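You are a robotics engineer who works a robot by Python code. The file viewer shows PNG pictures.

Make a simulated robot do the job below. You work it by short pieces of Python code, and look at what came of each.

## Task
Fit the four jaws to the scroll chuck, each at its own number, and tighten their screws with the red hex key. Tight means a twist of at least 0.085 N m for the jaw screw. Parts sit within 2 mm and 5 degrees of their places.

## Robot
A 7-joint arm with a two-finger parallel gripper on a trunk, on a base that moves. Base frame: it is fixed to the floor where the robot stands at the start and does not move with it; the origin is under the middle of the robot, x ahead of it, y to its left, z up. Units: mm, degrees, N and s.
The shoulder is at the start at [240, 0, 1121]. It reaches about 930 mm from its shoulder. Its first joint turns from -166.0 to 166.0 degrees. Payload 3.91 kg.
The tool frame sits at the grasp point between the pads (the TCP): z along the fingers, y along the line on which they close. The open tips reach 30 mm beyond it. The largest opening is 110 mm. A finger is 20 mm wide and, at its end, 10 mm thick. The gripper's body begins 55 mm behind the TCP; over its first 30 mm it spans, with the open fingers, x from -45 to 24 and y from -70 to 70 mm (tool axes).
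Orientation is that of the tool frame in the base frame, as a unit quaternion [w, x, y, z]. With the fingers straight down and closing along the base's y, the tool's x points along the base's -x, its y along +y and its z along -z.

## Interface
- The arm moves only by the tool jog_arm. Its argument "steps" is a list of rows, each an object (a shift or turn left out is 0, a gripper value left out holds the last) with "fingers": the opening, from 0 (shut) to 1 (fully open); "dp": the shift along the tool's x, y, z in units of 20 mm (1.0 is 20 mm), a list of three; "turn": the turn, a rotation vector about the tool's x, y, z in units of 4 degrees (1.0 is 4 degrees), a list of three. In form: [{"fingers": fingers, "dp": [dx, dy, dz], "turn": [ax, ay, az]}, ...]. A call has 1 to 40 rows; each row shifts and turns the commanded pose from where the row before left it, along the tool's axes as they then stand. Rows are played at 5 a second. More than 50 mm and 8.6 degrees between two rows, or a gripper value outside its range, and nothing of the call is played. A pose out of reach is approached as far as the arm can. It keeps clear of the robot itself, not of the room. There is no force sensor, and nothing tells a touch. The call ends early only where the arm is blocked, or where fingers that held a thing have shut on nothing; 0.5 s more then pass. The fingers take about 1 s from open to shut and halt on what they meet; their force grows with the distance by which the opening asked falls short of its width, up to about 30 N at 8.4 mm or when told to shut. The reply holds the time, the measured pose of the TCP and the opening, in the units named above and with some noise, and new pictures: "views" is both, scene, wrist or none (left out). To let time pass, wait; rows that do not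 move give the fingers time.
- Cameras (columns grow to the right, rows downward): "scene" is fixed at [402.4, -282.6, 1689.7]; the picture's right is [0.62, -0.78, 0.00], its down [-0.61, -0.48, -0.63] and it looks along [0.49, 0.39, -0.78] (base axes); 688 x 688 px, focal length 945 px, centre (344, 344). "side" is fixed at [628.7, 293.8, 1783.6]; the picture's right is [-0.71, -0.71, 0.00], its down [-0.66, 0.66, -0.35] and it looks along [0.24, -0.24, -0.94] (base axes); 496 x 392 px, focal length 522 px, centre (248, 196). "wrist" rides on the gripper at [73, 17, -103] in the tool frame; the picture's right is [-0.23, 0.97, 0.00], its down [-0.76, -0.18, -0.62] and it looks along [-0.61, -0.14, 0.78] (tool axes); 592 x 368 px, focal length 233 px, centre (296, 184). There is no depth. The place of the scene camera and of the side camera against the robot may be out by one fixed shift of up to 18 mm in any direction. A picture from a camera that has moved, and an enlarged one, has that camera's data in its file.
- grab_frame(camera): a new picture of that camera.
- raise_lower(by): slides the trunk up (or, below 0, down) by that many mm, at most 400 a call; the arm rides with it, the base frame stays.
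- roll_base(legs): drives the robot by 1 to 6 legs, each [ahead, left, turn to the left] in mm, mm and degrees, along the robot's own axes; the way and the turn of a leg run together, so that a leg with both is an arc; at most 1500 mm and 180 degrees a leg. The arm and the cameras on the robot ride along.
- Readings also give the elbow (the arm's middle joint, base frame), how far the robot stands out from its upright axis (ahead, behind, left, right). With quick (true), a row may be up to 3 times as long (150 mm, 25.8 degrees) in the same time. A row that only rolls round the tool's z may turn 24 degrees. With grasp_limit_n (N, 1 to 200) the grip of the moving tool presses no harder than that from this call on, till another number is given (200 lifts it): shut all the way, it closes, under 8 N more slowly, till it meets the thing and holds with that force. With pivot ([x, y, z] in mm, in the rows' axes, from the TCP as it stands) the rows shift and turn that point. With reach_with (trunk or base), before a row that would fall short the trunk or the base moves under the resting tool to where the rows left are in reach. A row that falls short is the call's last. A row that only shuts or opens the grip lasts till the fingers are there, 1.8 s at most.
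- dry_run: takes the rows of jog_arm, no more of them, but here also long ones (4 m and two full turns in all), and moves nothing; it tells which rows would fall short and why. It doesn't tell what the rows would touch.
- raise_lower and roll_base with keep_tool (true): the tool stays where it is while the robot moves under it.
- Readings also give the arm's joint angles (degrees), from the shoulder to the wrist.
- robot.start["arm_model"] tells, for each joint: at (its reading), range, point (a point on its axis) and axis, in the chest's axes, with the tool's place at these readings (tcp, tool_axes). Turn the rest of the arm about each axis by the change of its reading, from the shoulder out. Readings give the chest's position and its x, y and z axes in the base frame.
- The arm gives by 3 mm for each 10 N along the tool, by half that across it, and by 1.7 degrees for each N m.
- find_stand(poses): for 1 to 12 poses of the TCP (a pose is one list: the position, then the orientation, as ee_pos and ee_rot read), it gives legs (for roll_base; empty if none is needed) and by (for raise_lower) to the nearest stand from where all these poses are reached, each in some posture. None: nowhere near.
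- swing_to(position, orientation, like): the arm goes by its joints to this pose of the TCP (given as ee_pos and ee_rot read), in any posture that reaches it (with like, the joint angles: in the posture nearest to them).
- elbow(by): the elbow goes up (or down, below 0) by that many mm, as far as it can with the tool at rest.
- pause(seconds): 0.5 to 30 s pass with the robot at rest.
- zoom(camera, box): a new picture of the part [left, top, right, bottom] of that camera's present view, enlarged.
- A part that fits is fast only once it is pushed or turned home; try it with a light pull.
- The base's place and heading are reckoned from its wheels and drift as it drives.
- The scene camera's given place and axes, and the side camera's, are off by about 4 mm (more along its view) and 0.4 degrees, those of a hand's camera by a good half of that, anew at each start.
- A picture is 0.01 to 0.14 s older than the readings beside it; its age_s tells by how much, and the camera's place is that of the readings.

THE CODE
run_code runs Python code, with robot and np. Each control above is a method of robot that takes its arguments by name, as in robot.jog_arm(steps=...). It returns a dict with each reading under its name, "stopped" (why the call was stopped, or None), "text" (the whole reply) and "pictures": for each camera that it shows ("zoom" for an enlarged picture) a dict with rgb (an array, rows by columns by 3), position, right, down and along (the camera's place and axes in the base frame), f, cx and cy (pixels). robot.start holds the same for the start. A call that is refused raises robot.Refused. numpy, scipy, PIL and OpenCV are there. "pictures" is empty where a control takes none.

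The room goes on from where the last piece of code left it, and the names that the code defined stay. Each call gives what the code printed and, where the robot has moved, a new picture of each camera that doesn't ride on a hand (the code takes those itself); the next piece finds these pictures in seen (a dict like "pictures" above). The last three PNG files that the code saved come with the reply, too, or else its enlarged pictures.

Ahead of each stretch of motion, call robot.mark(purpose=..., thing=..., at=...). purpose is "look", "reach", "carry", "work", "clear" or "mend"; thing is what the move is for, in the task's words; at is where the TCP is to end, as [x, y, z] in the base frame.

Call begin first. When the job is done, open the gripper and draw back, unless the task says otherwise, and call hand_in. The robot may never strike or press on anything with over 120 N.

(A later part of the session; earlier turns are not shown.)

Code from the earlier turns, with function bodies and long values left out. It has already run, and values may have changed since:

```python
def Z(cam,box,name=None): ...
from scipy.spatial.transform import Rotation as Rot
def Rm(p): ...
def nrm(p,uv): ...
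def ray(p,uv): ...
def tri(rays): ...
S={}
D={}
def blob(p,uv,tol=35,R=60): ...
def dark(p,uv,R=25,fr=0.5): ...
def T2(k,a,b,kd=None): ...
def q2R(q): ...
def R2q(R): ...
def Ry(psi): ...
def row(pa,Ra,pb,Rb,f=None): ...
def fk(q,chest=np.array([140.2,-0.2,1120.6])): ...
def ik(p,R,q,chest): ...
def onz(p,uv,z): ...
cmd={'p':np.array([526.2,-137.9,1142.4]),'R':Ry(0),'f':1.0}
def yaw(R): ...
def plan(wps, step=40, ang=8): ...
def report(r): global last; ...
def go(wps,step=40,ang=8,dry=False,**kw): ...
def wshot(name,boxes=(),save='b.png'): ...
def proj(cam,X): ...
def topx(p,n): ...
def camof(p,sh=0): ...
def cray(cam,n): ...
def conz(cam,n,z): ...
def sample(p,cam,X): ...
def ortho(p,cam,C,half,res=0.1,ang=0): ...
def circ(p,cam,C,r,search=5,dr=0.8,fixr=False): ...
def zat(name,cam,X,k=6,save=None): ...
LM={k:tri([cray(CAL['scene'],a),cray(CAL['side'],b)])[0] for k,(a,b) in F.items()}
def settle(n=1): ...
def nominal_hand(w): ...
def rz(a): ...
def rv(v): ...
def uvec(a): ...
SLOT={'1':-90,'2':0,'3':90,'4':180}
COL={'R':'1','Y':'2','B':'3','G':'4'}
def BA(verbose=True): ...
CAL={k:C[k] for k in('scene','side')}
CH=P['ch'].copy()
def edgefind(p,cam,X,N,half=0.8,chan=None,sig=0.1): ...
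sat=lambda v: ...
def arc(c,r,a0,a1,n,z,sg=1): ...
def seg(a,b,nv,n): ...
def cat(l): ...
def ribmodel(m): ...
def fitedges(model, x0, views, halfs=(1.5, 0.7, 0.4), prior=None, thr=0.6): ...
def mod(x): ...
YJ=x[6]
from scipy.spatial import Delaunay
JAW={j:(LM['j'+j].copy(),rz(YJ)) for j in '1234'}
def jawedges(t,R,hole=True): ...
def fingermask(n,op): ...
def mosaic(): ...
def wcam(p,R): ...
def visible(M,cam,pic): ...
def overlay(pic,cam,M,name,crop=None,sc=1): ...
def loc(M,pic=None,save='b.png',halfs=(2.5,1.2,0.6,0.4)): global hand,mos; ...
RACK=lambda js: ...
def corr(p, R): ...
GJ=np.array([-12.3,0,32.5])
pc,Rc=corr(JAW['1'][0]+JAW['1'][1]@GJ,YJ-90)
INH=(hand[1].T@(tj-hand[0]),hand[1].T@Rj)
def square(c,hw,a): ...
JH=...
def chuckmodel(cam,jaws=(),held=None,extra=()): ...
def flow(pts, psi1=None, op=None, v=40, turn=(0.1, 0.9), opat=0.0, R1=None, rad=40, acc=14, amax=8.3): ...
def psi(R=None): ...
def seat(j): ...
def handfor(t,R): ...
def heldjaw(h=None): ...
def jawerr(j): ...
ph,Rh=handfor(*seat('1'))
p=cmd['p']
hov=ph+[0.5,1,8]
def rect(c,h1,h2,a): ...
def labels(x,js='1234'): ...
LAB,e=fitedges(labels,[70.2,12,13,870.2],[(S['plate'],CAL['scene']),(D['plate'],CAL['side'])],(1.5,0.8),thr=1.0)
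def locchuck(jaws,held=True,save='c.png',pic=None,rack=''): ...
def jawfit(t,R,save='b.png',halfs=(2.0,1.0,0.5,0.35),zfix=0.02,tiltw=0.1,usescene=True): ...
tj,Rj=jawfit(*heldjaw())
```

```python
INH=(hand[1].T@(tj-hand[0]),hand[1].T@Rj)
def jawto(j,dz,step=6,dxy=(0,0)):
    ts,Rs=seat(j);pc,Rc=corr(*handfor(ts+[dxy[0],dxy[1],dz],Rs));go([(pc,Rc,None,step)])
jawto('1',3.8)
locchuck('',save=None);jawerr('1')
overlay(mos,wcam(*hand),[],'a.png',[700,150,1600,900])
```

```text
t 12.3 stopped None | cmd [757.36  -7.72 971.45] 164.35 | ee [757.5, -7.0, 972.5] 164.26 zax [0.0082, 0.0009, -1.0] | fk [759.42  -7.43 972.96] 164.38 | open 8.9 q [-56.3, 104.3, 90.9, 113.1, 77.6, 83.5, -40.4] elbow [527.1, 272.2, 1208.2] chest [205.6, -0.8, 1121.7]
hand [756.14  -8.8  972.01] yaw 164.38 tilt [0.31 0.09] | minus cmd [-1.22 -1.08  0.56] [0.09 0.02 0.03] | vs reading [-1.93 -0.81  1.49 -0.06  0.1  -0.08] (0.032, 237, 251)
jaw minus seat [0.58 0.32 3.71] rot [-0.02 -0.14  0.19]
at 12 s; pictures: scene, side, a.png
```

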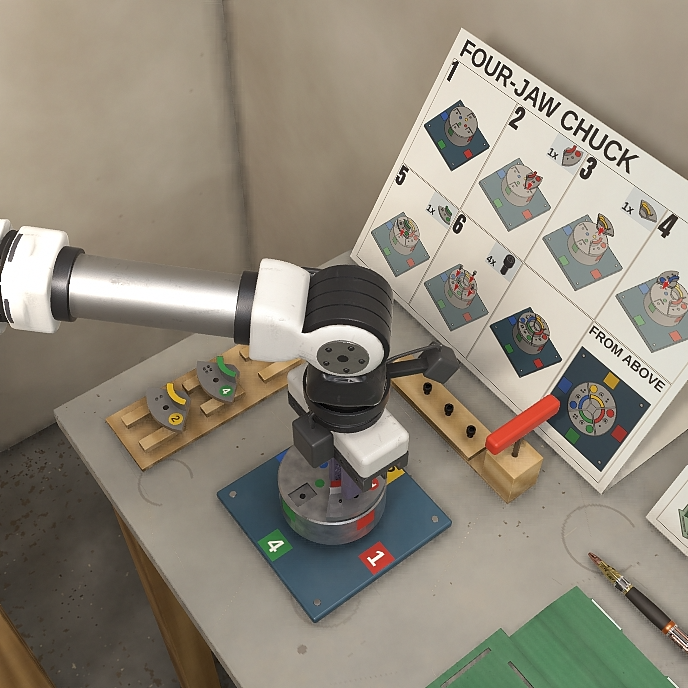

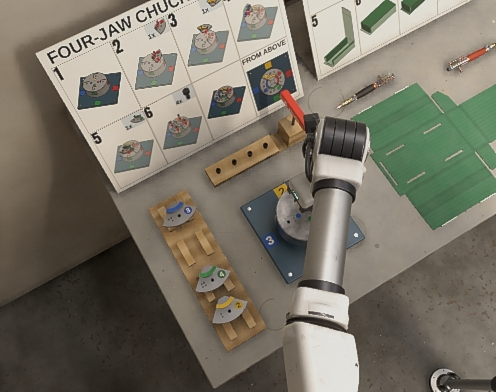

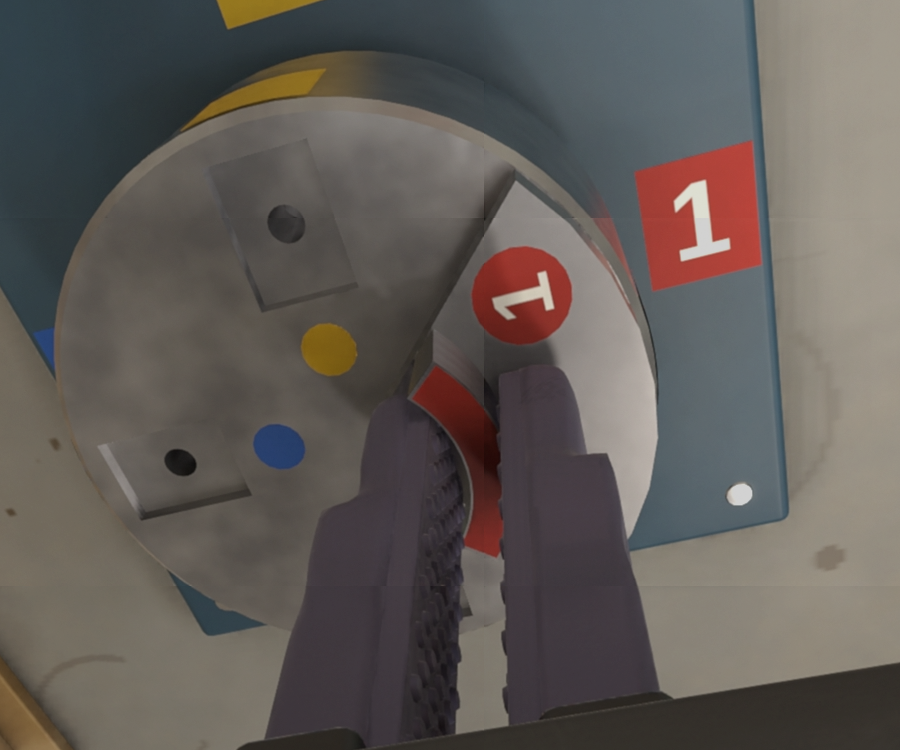

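```python
def jawto(j,dz,step=6,dxy=(0,0),via=None,rot=True):
    ts,Rs=seat(j)
    if not rot:Rs=heldjaw()[1]
    pc,Rc=corr(*handfor(ts+[dxy[0],dxy[1],dz],Rs))
    go(([(pc+[0,0,via-dz],Rc,None,step)] if via is not None else [])+[(pc,Rc,None,step)])
jawto('1',-2,3,via=3.0,rot=False)
locchuck('',save=None);jawerr('1')
tj,Rj=jawfit(*heldjaw());print(tj-seat('1')[0])
```

```text
t 13.0 stopped None | cmd [756.77  -8.04 965.75] 164.35 | ee [757.7, -6.9, 970.5] 164.26 zax [0.0104, 0.0026, -0.9999] | fk [757.8   -8.03 970.88] 164.3 | open 8.9 q [-56.3, 104.2, 91.1, 113.5, 78.0, 83.3, -40.7] elbow [527.1, 272.2, 1208.2] chest [205.2, -0.7, 1121.9]
hand [754.97  -9.4  970.21] yaw 164.33 tilt [0.56 0.22] | minus cmd [-1.81 -1.37  4.46] [ 0.21 -0.23 -0.02] | vs reading [-1.61 -0.03 -0.03  0.07  0.02 -0.12] (0.03, 225, 246)
jaw minus seat [-0.46 -0.21  1.87] rot [ 0.1  -0.38  0.14]
jaw [753.02 -21.75 937.86] yaw -104.16 tilt [-0.32  0.12] change [-0.02 -0.07  0.09 -0.22  0.06  0.04] (0.032, 132, 134)
[-0.48 -0.28  1.96]
at 13 s; pictures: scene, side, b.png, a.png
```

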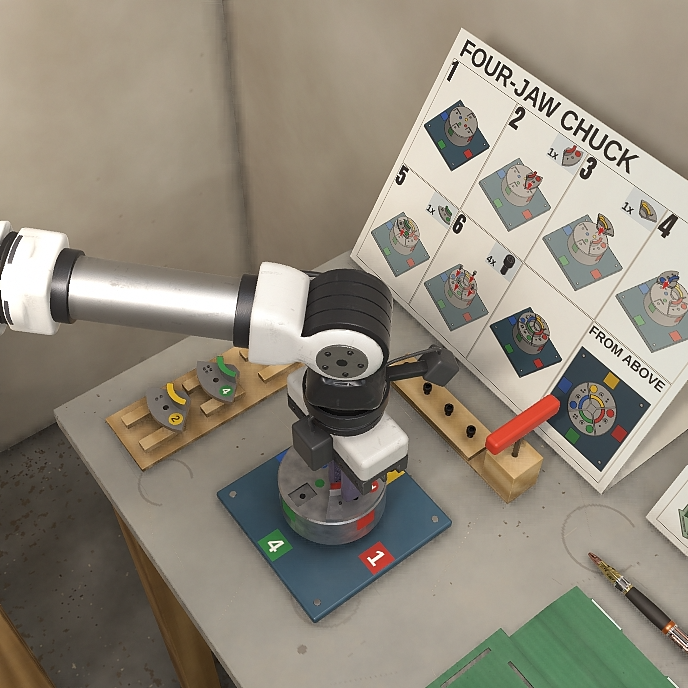

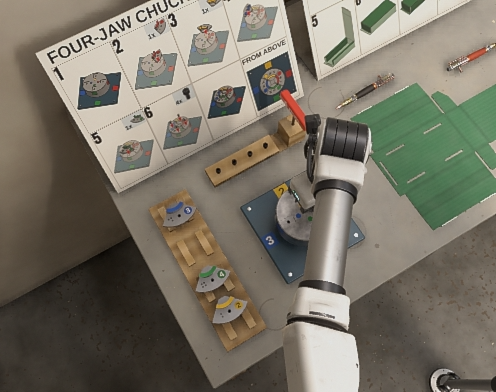

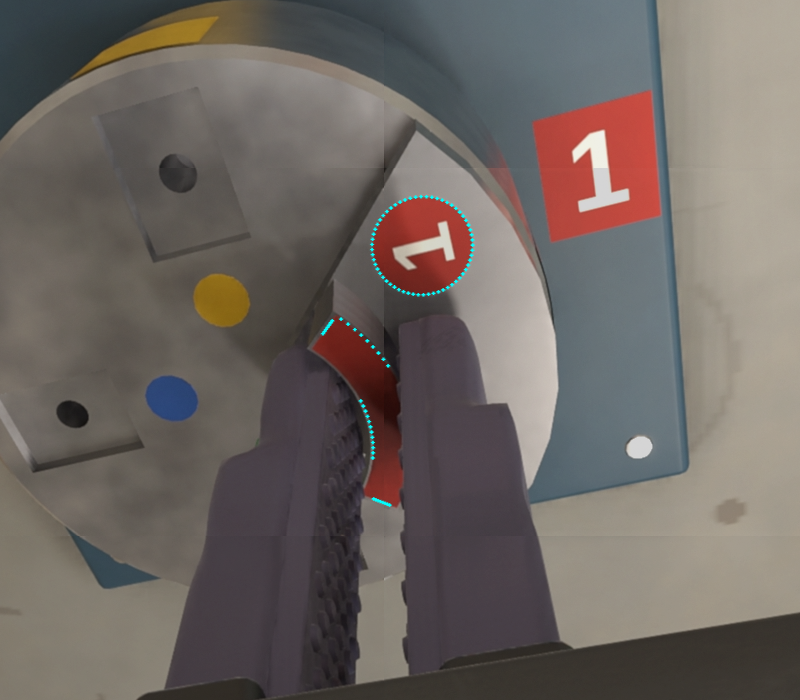

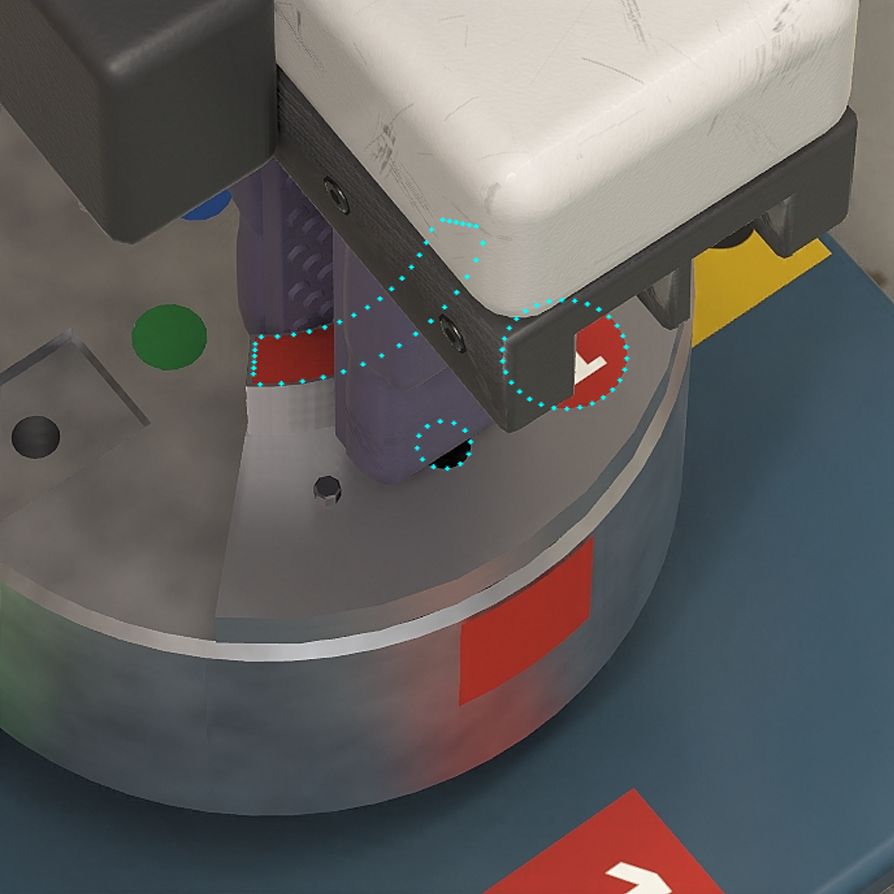

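```python
Xc=tj+Rj@np.array([2.2,-35.2,0]);p=zat('scene',CAL['scene'],Xc,14)
M=[(np.array([Xc-[0,0,d] for d in range(0,10)]),None,None)];overlay(p,CAL['scene'],M,'a.png')
Xc=tj+Rj@np.array([2.2,35.2,0]);p=zat('wrist',wcam(*hand),tj+Rj@np.array([-8,25,0]),6)
M=[(np.array([Xc-[0,0,d] for d in range(0,10,2)]),None,None)];overlay(p,wcam(*hand),M,'b.png',sc=2)
t4,R4=JAW['4'];Xc=t4+R4@np.array([2.2,35.2,0]);p=zat('scene',CAL['scene'],Xc,14)
M=[(np.array([Xc-[0,0,d] for d in range(0,10)]),None,None)];overlay(p,CAL['scene'],M,'c.png')
```

```text
at 13 s; pictures: a.png, b.png, c.png
```

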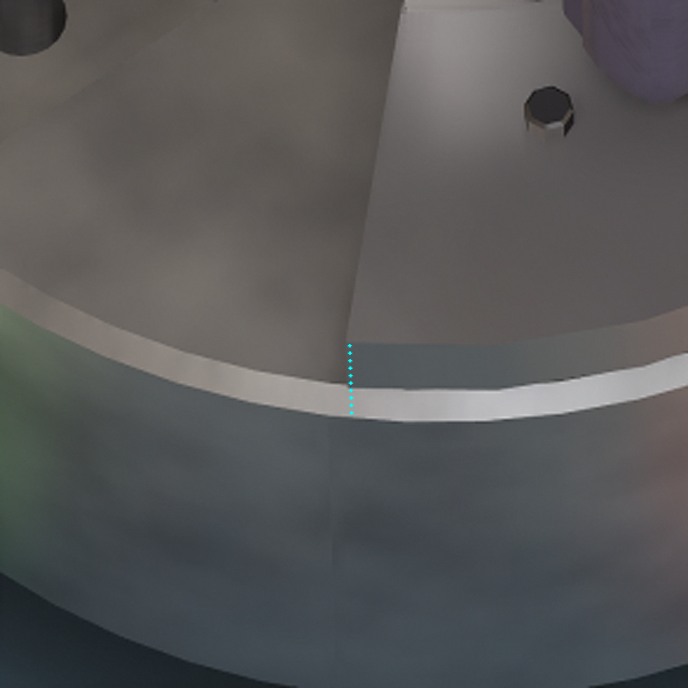

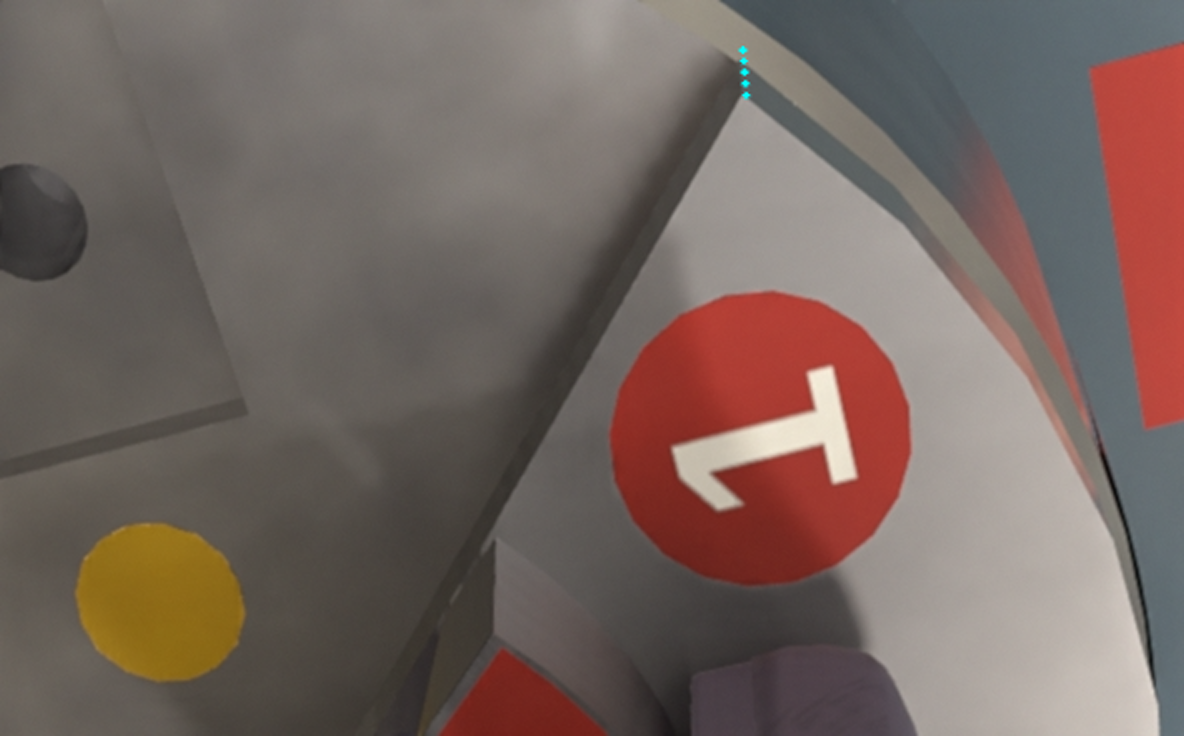

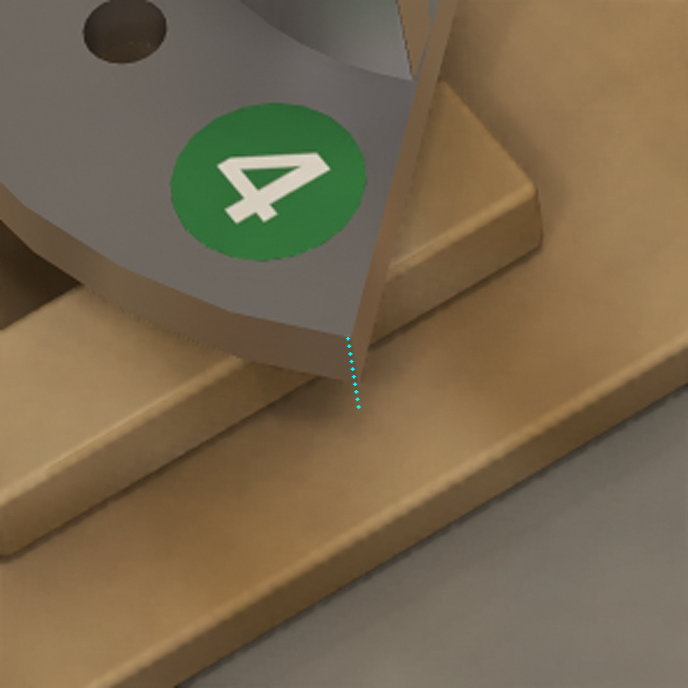

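```python
robot.mark(purpose='work',thing='jaw 1',at=ph.round(1).tolist())
p=cmd['p'];go([(p+[0.9,0.5,2.0],cmd['R'],None),(p+[0.9,0.5,0],cmd['R'],None)])
locchuck('',save=None);jawerr('1')
tj,Rj=jawfit(*heldjaw());print(tj-seat('1')[0])
```

```text
t 13.6 stopped None | cmd [757.67  -7.54 965.75] 164.35 | ee [755.6, -7.9, 969.3] 164.49 zax [0.0087, 0.0049, -1.0] | fk [757.9   -7.31 970.04] 164.42 | open 8.8 q [-56.4, 104.2, 91.2, 113.5, 78.0, 83.2, -40.7] elbow [526.5, 269.4, 1205.8] chest [205.3, -0.8, 1121.7]
hand [755.19  -8.94 969.42] yaw 164.31 tilt [0.55 0.26] | minus cmd [-2.48 -1.41  3.67] [ 0.25 -0.22 -0.05] | vs reading [-2.5   0.66 -0.2   0.09 -0.03 -0.11] (0.03, 230, 246)
jaw minus seat [-0.24  0.27  1.07] rot [ 0.15 -0.38  0.12]
jaw [753.17 -21.48 937.49] yaw -104.33 tilt [0.19 1.56] change [-0.09 -0.28  0.52 -1.71  0.56 -0.11] (0.027, 123, 126)
[-0.34 -0.01  1.59]
at 14 s; pictures: scene, side, b.png, a.png
```

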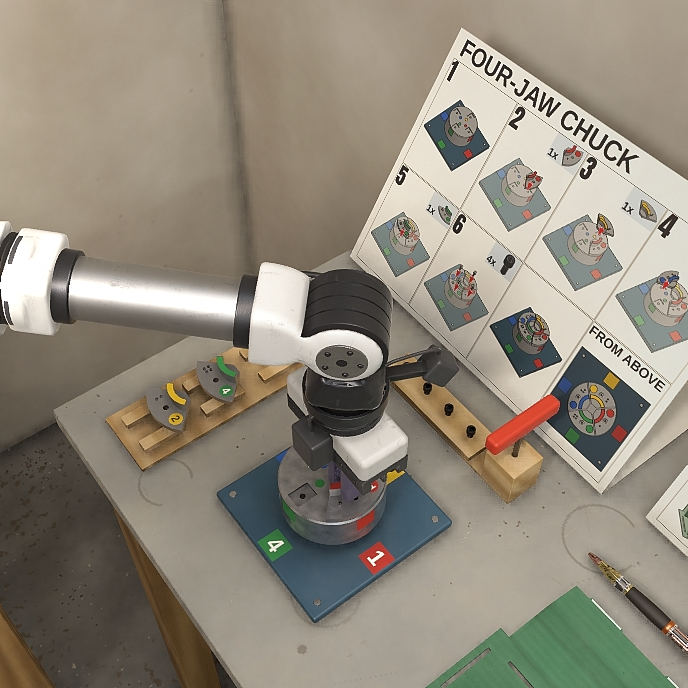

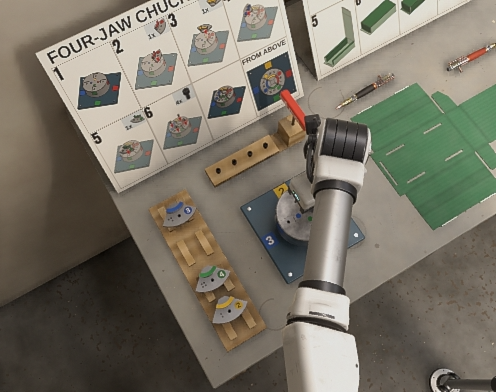

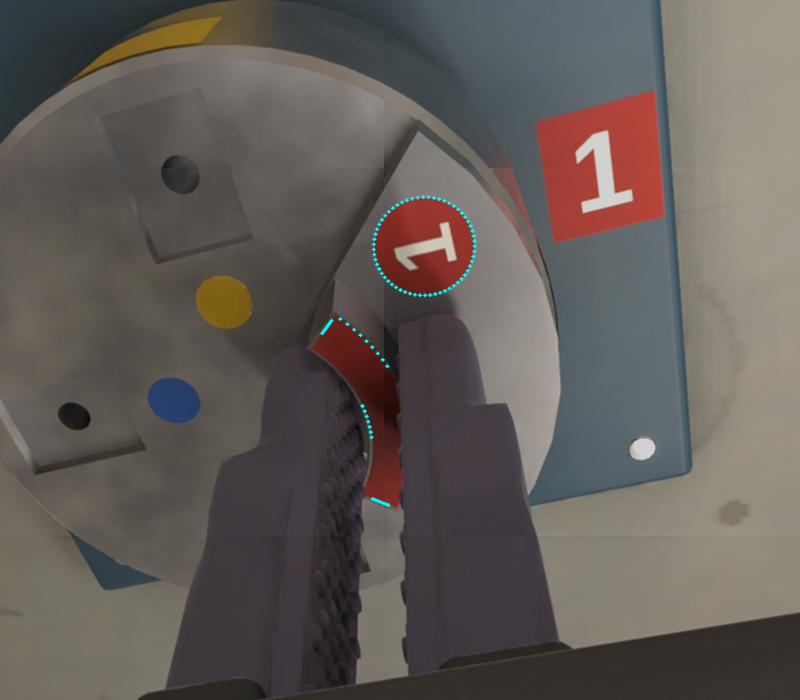

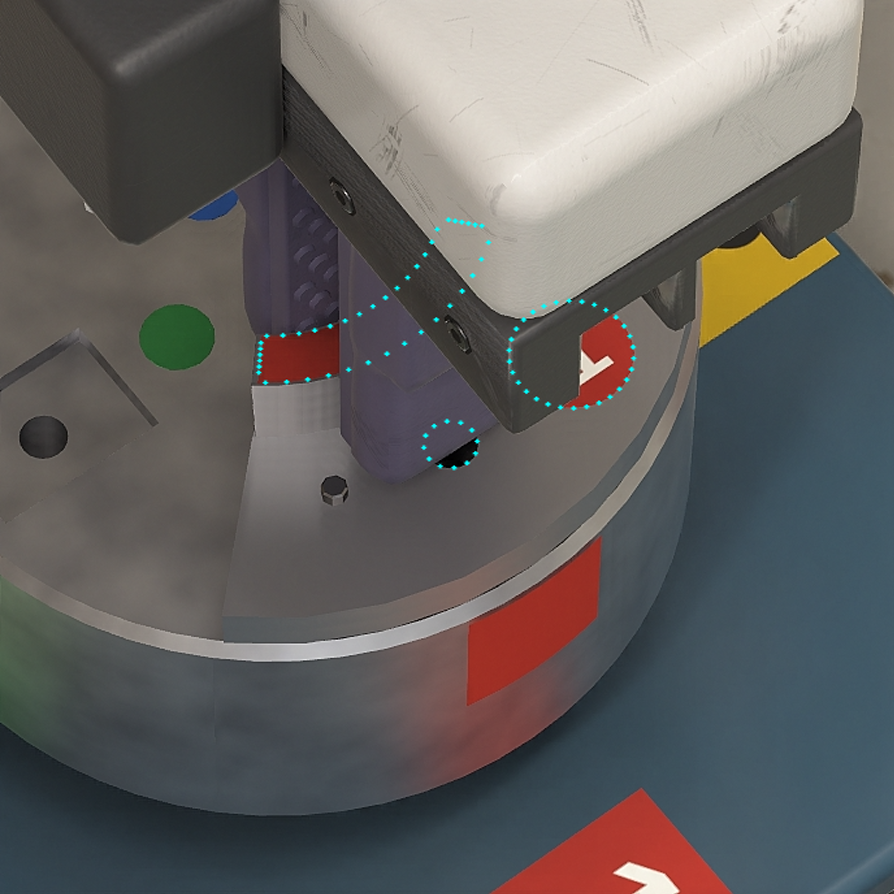

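```python
p=cmd['p'];u=uvec(CH[3]+90);R=cmd['R']
go([(p+0.8*u+[-0.2,0,3.2],R,None),(p+1.4*u+[-0.2,0,3.2],R,None),(p+0.9*u+[-0.4,0,0.5],R,None),(p+0.2*u+[-0.5,0,-1.0],R,None)])
locchuck('',save=None);jawerr('1')
tj,Rj=jawfit(*heldjaw());print(tj-seat('1')[0])
```

```text
t 14.8 stopped None | cmd [757.22  -7.34 964.75] 164.35 | ee [757.2, -8.2, 968.5] 164.26 zax [0.0102, 0.0006, -0.9999] | fk [757.97  -8.5  968.74] 164.23 | open 9.0 q [-56.3, 104.0, 91.3, 113.5, 78.1, 83.0, -40.6] elbow [526.5, 269.4, 1205.8] chest [205.2, -0.7, 1121.9]
hand [755.14  -9.22 967.97] yaw 164.27 tilt [0.56 0.19] | minus cmd [-2.09 -1.88  3.22] [ 0.19 -0.23 -0.08] | vs reading [-0.9  -0.23 -0.65  0.1   0.   -0.19] (0.029, 233, 243)
jaw minus seat [-0.3  -0.04 -0.37] rot [ 0.08 -0.39  0.08]
jaw [753.19 -21.51 935.85] yaw -104.15 tilt [-0.02 -0.01] change [-0.01  0.    0.32 -0.07  0.37  0.11] (0.029, 126, 131)
[-0.31 -0.04 -0.05]
at 15 s; pictures: scene, side, b.png, a.png
```

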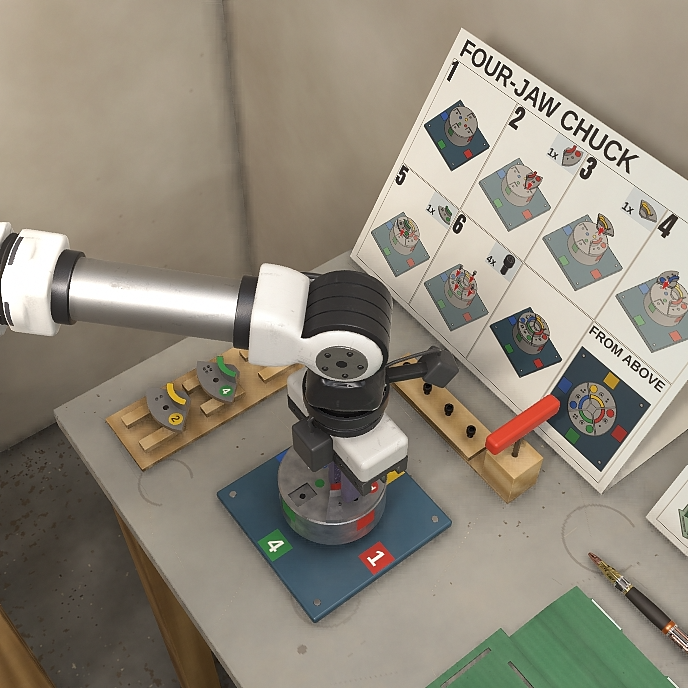

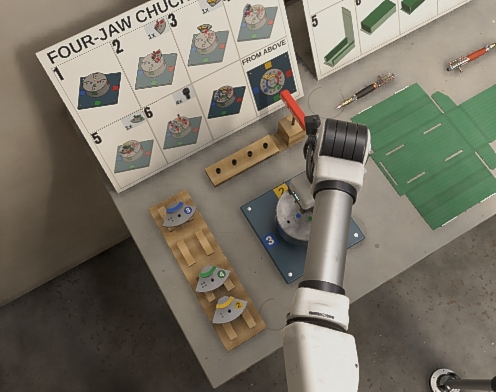

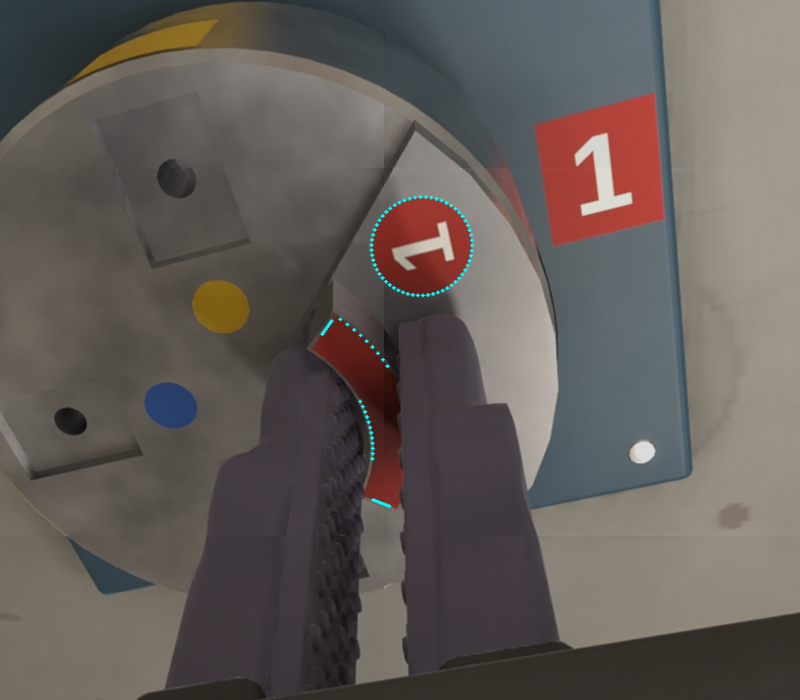

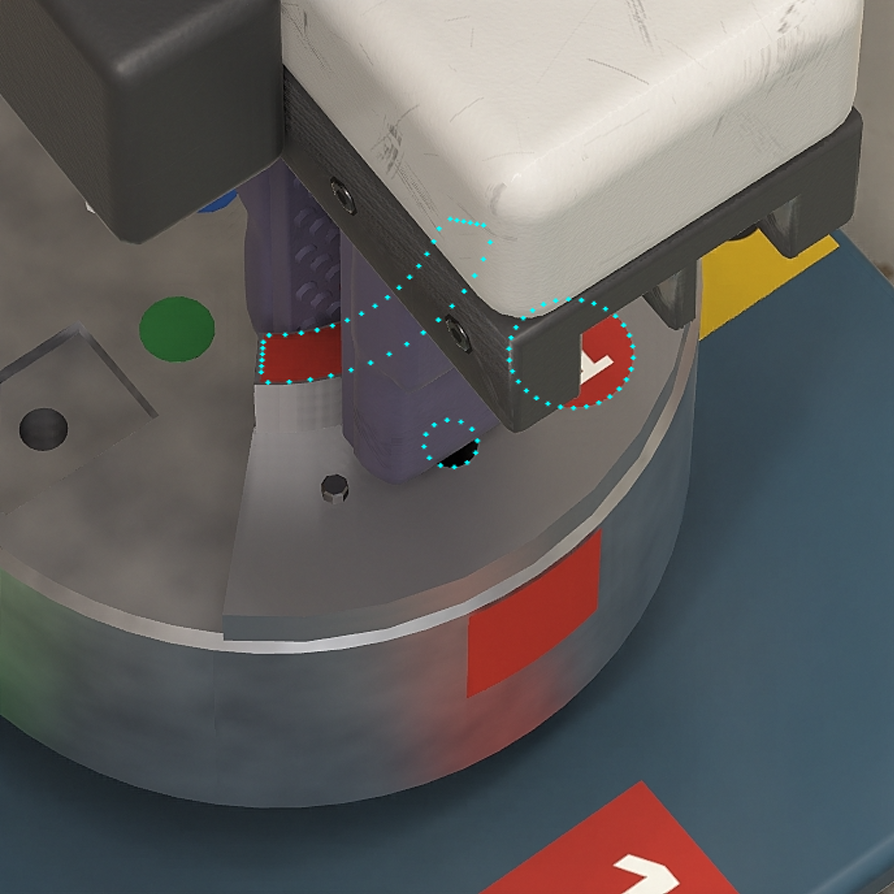

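```python
RACK0={j:JAW[j] for j in JAW};JAW['1']=(tj,Rj)
robot.mark(purpose='clear',thing='jaw 1',at=(cmd['p']+[0,0,30]).round(1).tolist())
p=cmd['p']+[0.2,0,2.5];go([(p,cmd['R'],None),(p,cmd['R'],24)])
OFF=np.array([-2.0,-1.4,1.0])
def reachjaw(j,ps,up=34):
    g=JAW[j][0]+JAW[j][1]@GJ;robot.mark(purpose='reach',thing='jaw '+j,at=g.round(1).tolist())
    p=cmd['p'];h=g-OFF+[0,0,5]
    go(flow([p+[0,0,up],np.r_[h[:2],975],h],ps,turn=(0.15,0.8),rad=35),ang=8.5)
reachjaw('2',YJ-90)
loc(RACK('234'));print('tcp in jaw frame',JAW['2'][1].T@(hand[0]-JAW['2'][0]))
def jawfix(j,views=('scene',),save=None):
    t,R=JAW[j];V=[(zat(c,CAL[c],t,6),CAL[c]) for c in views]
    x,e=fitedges(lambda x:jawedges(t+x[:3],rz(x[3])@R),np.zeros(4),V,(1.0,0.5,0.35),prior=lambda x:np.r_[x[2]*(3 if len(views)==1 else 0.01)],thr=1.2)
    t2,R2=t+x[:3],rz(x[3])@R;print('jaw',j,'minus seat',t2-seat(j)[0],Rot.from_matrix(R2@seat(j)[1].T).as_rotvec(degrees=True),e)
    if save:overlay(V[0][0],V[0][1],[],save)
    return t2,R2
JAW['1']=jawfix('1',('scene','side'),'a.png')
```

```text
t 15.7 stopped None | cmd [757.42  -7.34 967.25] 164.35 | ee [756.4, -7.5, 966.0] 164.26 zax [0.0102, 0.0006, -0.9999] | fk [756.15  -8.78 967.88] 164.15 | open 24.0 q [-56.5, 104.0, 91.3, 113.9, 78.1, 82.9, -40.7] elbow [528.3, 272.0, 1208.3] chest [205.4, -0.9, 1121.6]
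t 19.4 stopped None | cmd [753.32 221.57 916.35] 75.72 | ee [754.7, 218.8, 916.4] 76.03 zax [-0.0007, -0.0056, -1.0] | fk [755.51 218.81 917.88] 75.99 | open 24.0 q [-77.8, 92.5, 91.8, 103.5, 87.8, 87.6, 78.4] elbow [416.1, 341.9, 1135.4] chest [205.5, -0.9, 1121.7]
hand [752.61 218.56 916.56] yaw 76.01 tilt [-0.12 -0.21] | minus cmd [-0.71 -3.    0.2 ] [-0.21  0.12  0.28] | vs reading [-0.49 -0.48  0.26 -0.05  0.11 -0.19] (0.042, 457, 486)
tcp in jaw frame [-13.95   1.24  36.7 ]
jaw 1 minus seat [-0.31 -0.11  0.06] [ 0.01 -0.02  0.17] (0.029, 293, 329)
at 19 s; pictures: scene, side, b.png, a.png
```

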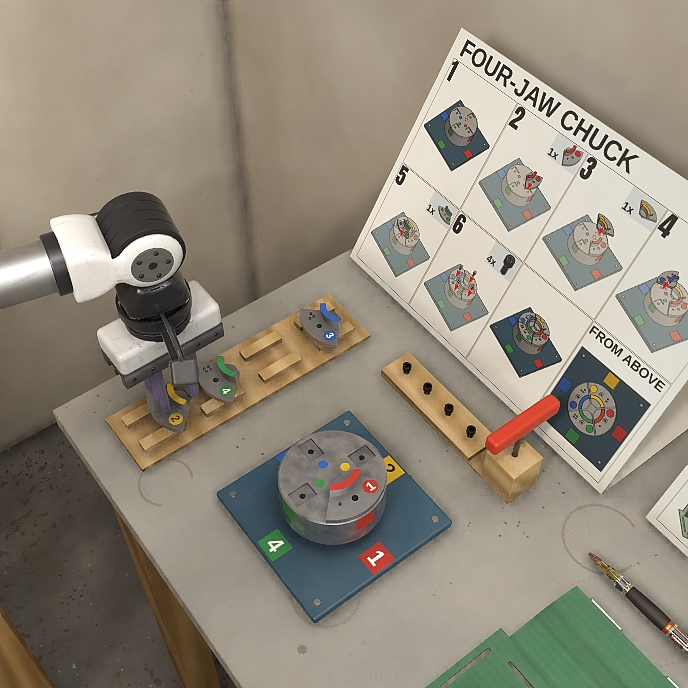

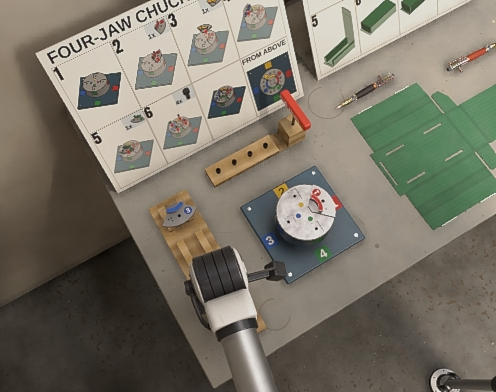

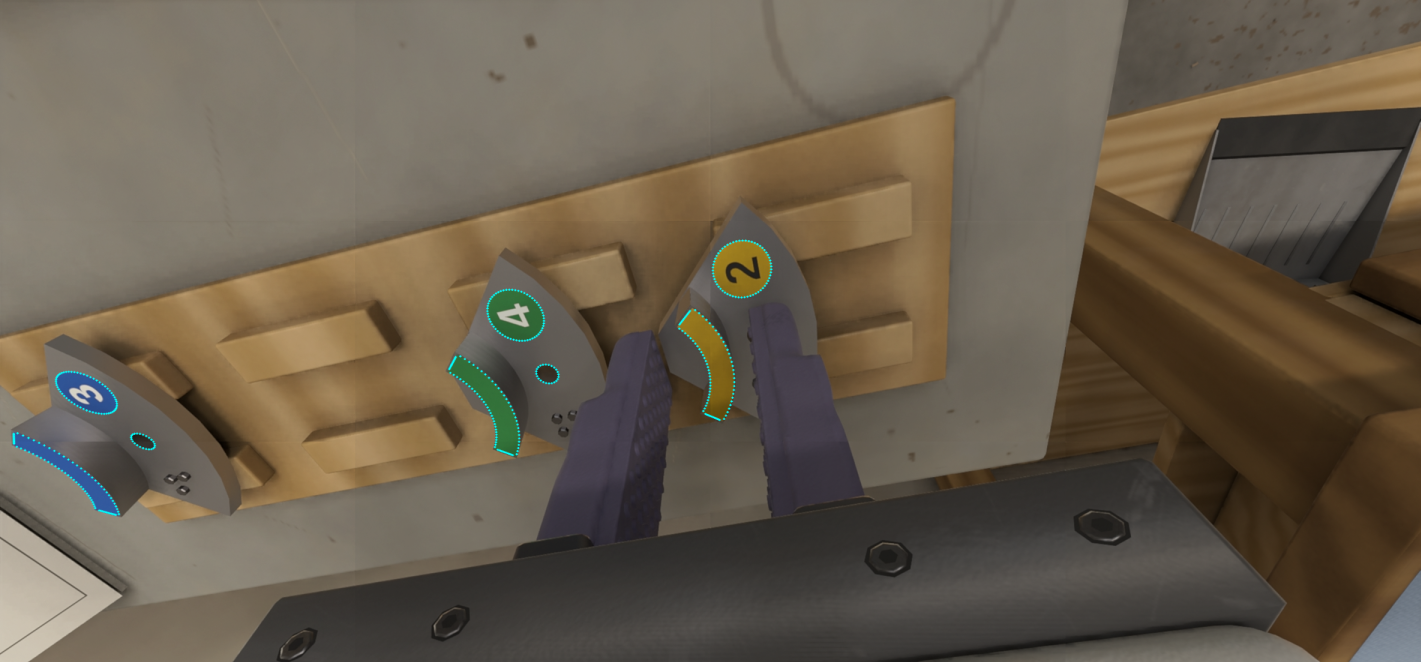

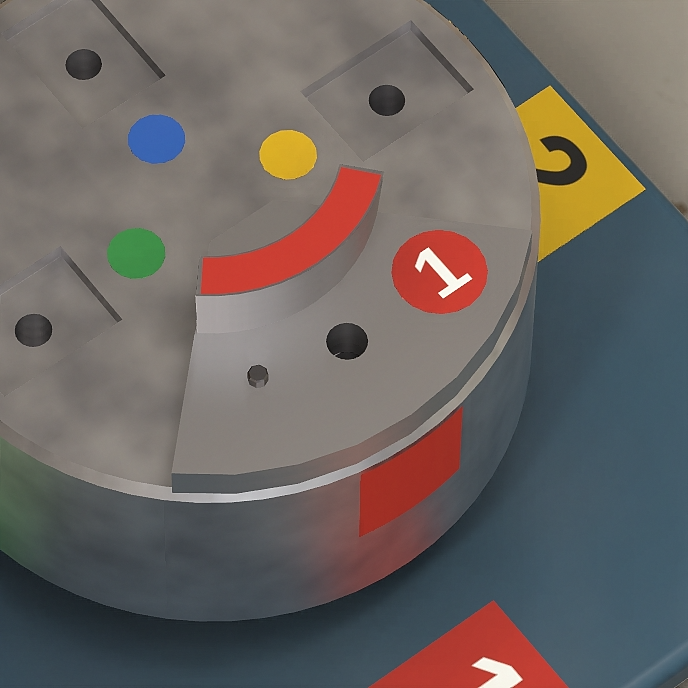

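```python
def corr(p,R,g=0.7):
    if np.isscalar(R):R=Ry(R)
    return cmd['p']+(np.array(p)-hand[0])*[g,g,1],rv(g*Rot.from_matrix(R@hand[1].T).as_rotvec(degrees=True))@cmd['R']
def gripjaw(j,ps,M):
    global INH
    pc,Rc=corr(JAW[j][0]+JAW[j][1]@GJ,ps)
    go([(pc,Rc,None),(pc,Rc,0)])
    loc(M,save=None)
    tj,Rj=jawfit(*JAW[j],zfix=1.0,tiltw=0.3)
    INH=(hand[1].T@(tj-hand[0]),hand[1].T@Rj);print('tcp in jaw frame',Rj.T@(hand[0]-tj))
gripjaw('2',YJ-90,RACK('34'))
```

```text
t 20.3 stopped None | cmd [752.41 222.69 912.15] 75.53 | ee [752.0, 222.4, 911.6] 75.37 zax [0.006, 0.0021, -1.0] | fk [753.23 220.18 913.49] 75.47 | open 9.1 q [-78.3, 92.2, 92.2, 104.1, 88.6, 87.1, 78.8] elbow [410.8, 345.1, 1136.2] chest [205.4, -1.0, 1121.8]
hand [750.82 220.14 912.77] yaw 75.54 tilt [0.24 0.16] | minus cmd [-1.59 -2.55  0.62] [ 0.01 -0.15  0.02] | vs reading [-2.49 -1.11  0.2  -0.08  0.08 -0.13] (0.049, 305, 327)
jaw [738.75 223.13 880.23] yaw 165.11 tilt [ 0.03 -0.13] change [-0.64 -0.07  0.38  0.13  0.03 -0.61] (0.046, 153, 156)
tcp in jaw frame [-12.4   -0.28  32.55]
at 20 s; pictures: scene, side, b.png, a.png
```

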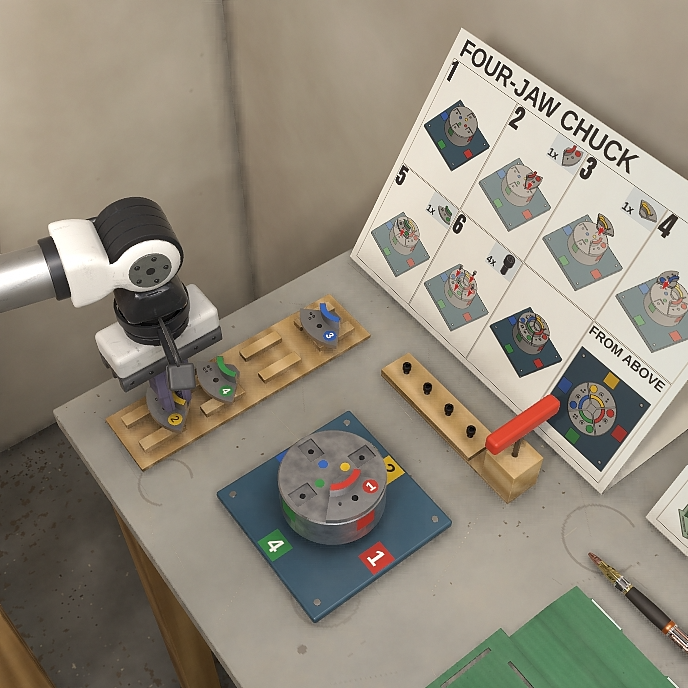

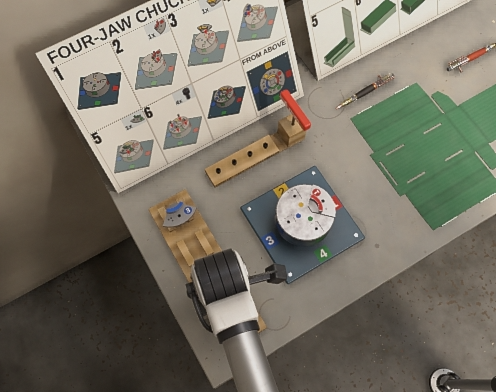

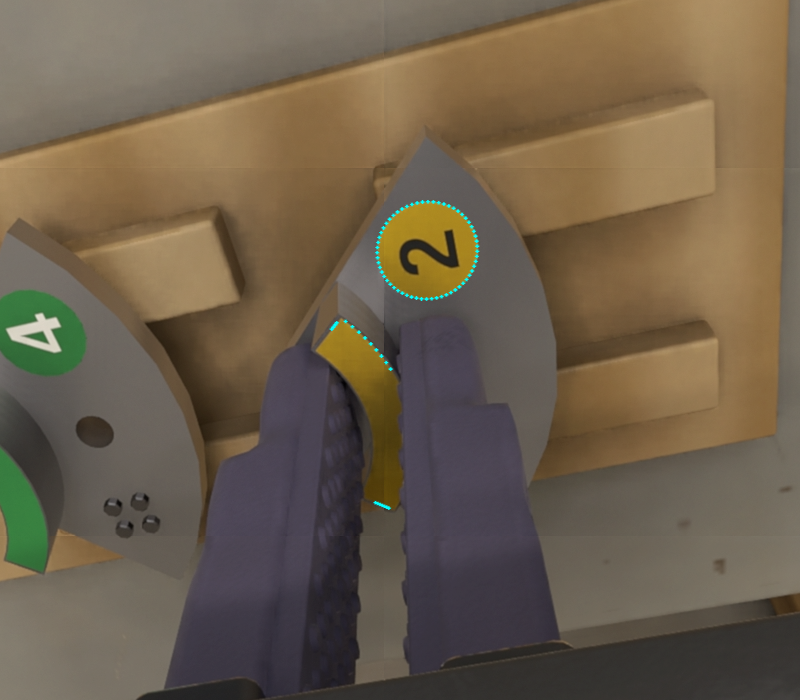

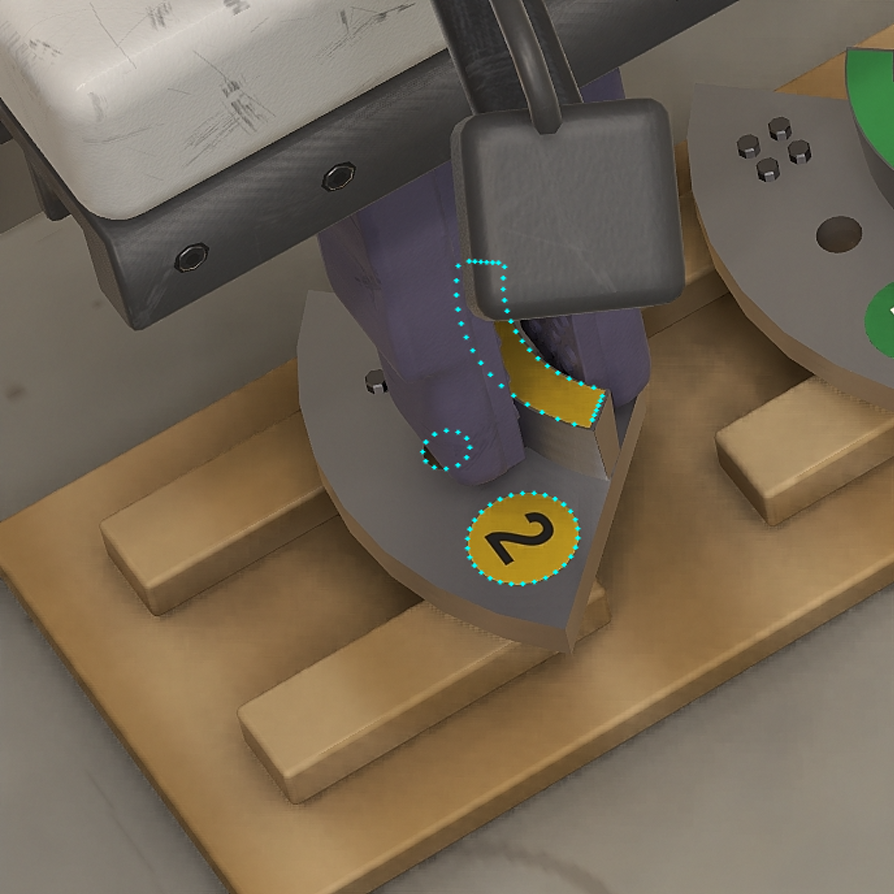

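```python
def carryjaw(j,done,rack,out=1.5,dz=8):
    global INH
    ph,Rh=handfor(*seat(j));robot.mark(purpose='carry',thing='jaw '+j,at=ph.round(1).tolist())
    p=cmd['p'];hov=ph+[1.5,1.3,dz-0.6]+out*uvec(CH[3]+SLOT[j])
    go(flow([p+[0,0,85],np.r_[hov[:2],1012],hov],psi(Rh),turn=(0.15,0.88)),ang=8.5)
    locchuck(done,rack=rack)
    tj,Rj=jawfit(*heldjaw(),zfix=0.3,tiltw=0.2);jawerr(j)
    return tj,Rj
tj,Rj=carryjaw('2','1','')
```

```text
t 26.6 stopped None | cmd [787.05   7.55 975.86] -103.91 | ee [785.4, 6.8, 976.6] -104.06 zax [0.0, 0.0, -1.0] | fk [786.44   5.36 977.22] -104.2 | open 9.0 q [-54.6, 109.0, 95.2, 107.1, 73.1, 79.7, -125.9] elbow [532.3, 257.4, 1236.0] chest [205.6, -0.9, 1121.9]
hand [783.82   4.65 976.21] yaw -104.15 tilt [-0.08 -0.04] | minus cmd [-3.23 -2.9   0.35] [-0.04  0.08 -0.24] | vs reading [-0.77 -1.03  0.42 -0.07  0.06 -0.23] (0.07, 183, 258)
jaw [796.07   1.71 943.52] yaw -14.24 tilt [-0.35  0.02] change [ 0.07 -0.08 -0.18 -0.   -0.16  0.34] (0.026, 99, 100)
jaw minus seat [-0.18 -2.03  7.79] rot [-0.02 -0.18 -0.24]
at 27 s; pictures: scene, side, c.png, b.png, a.png
```

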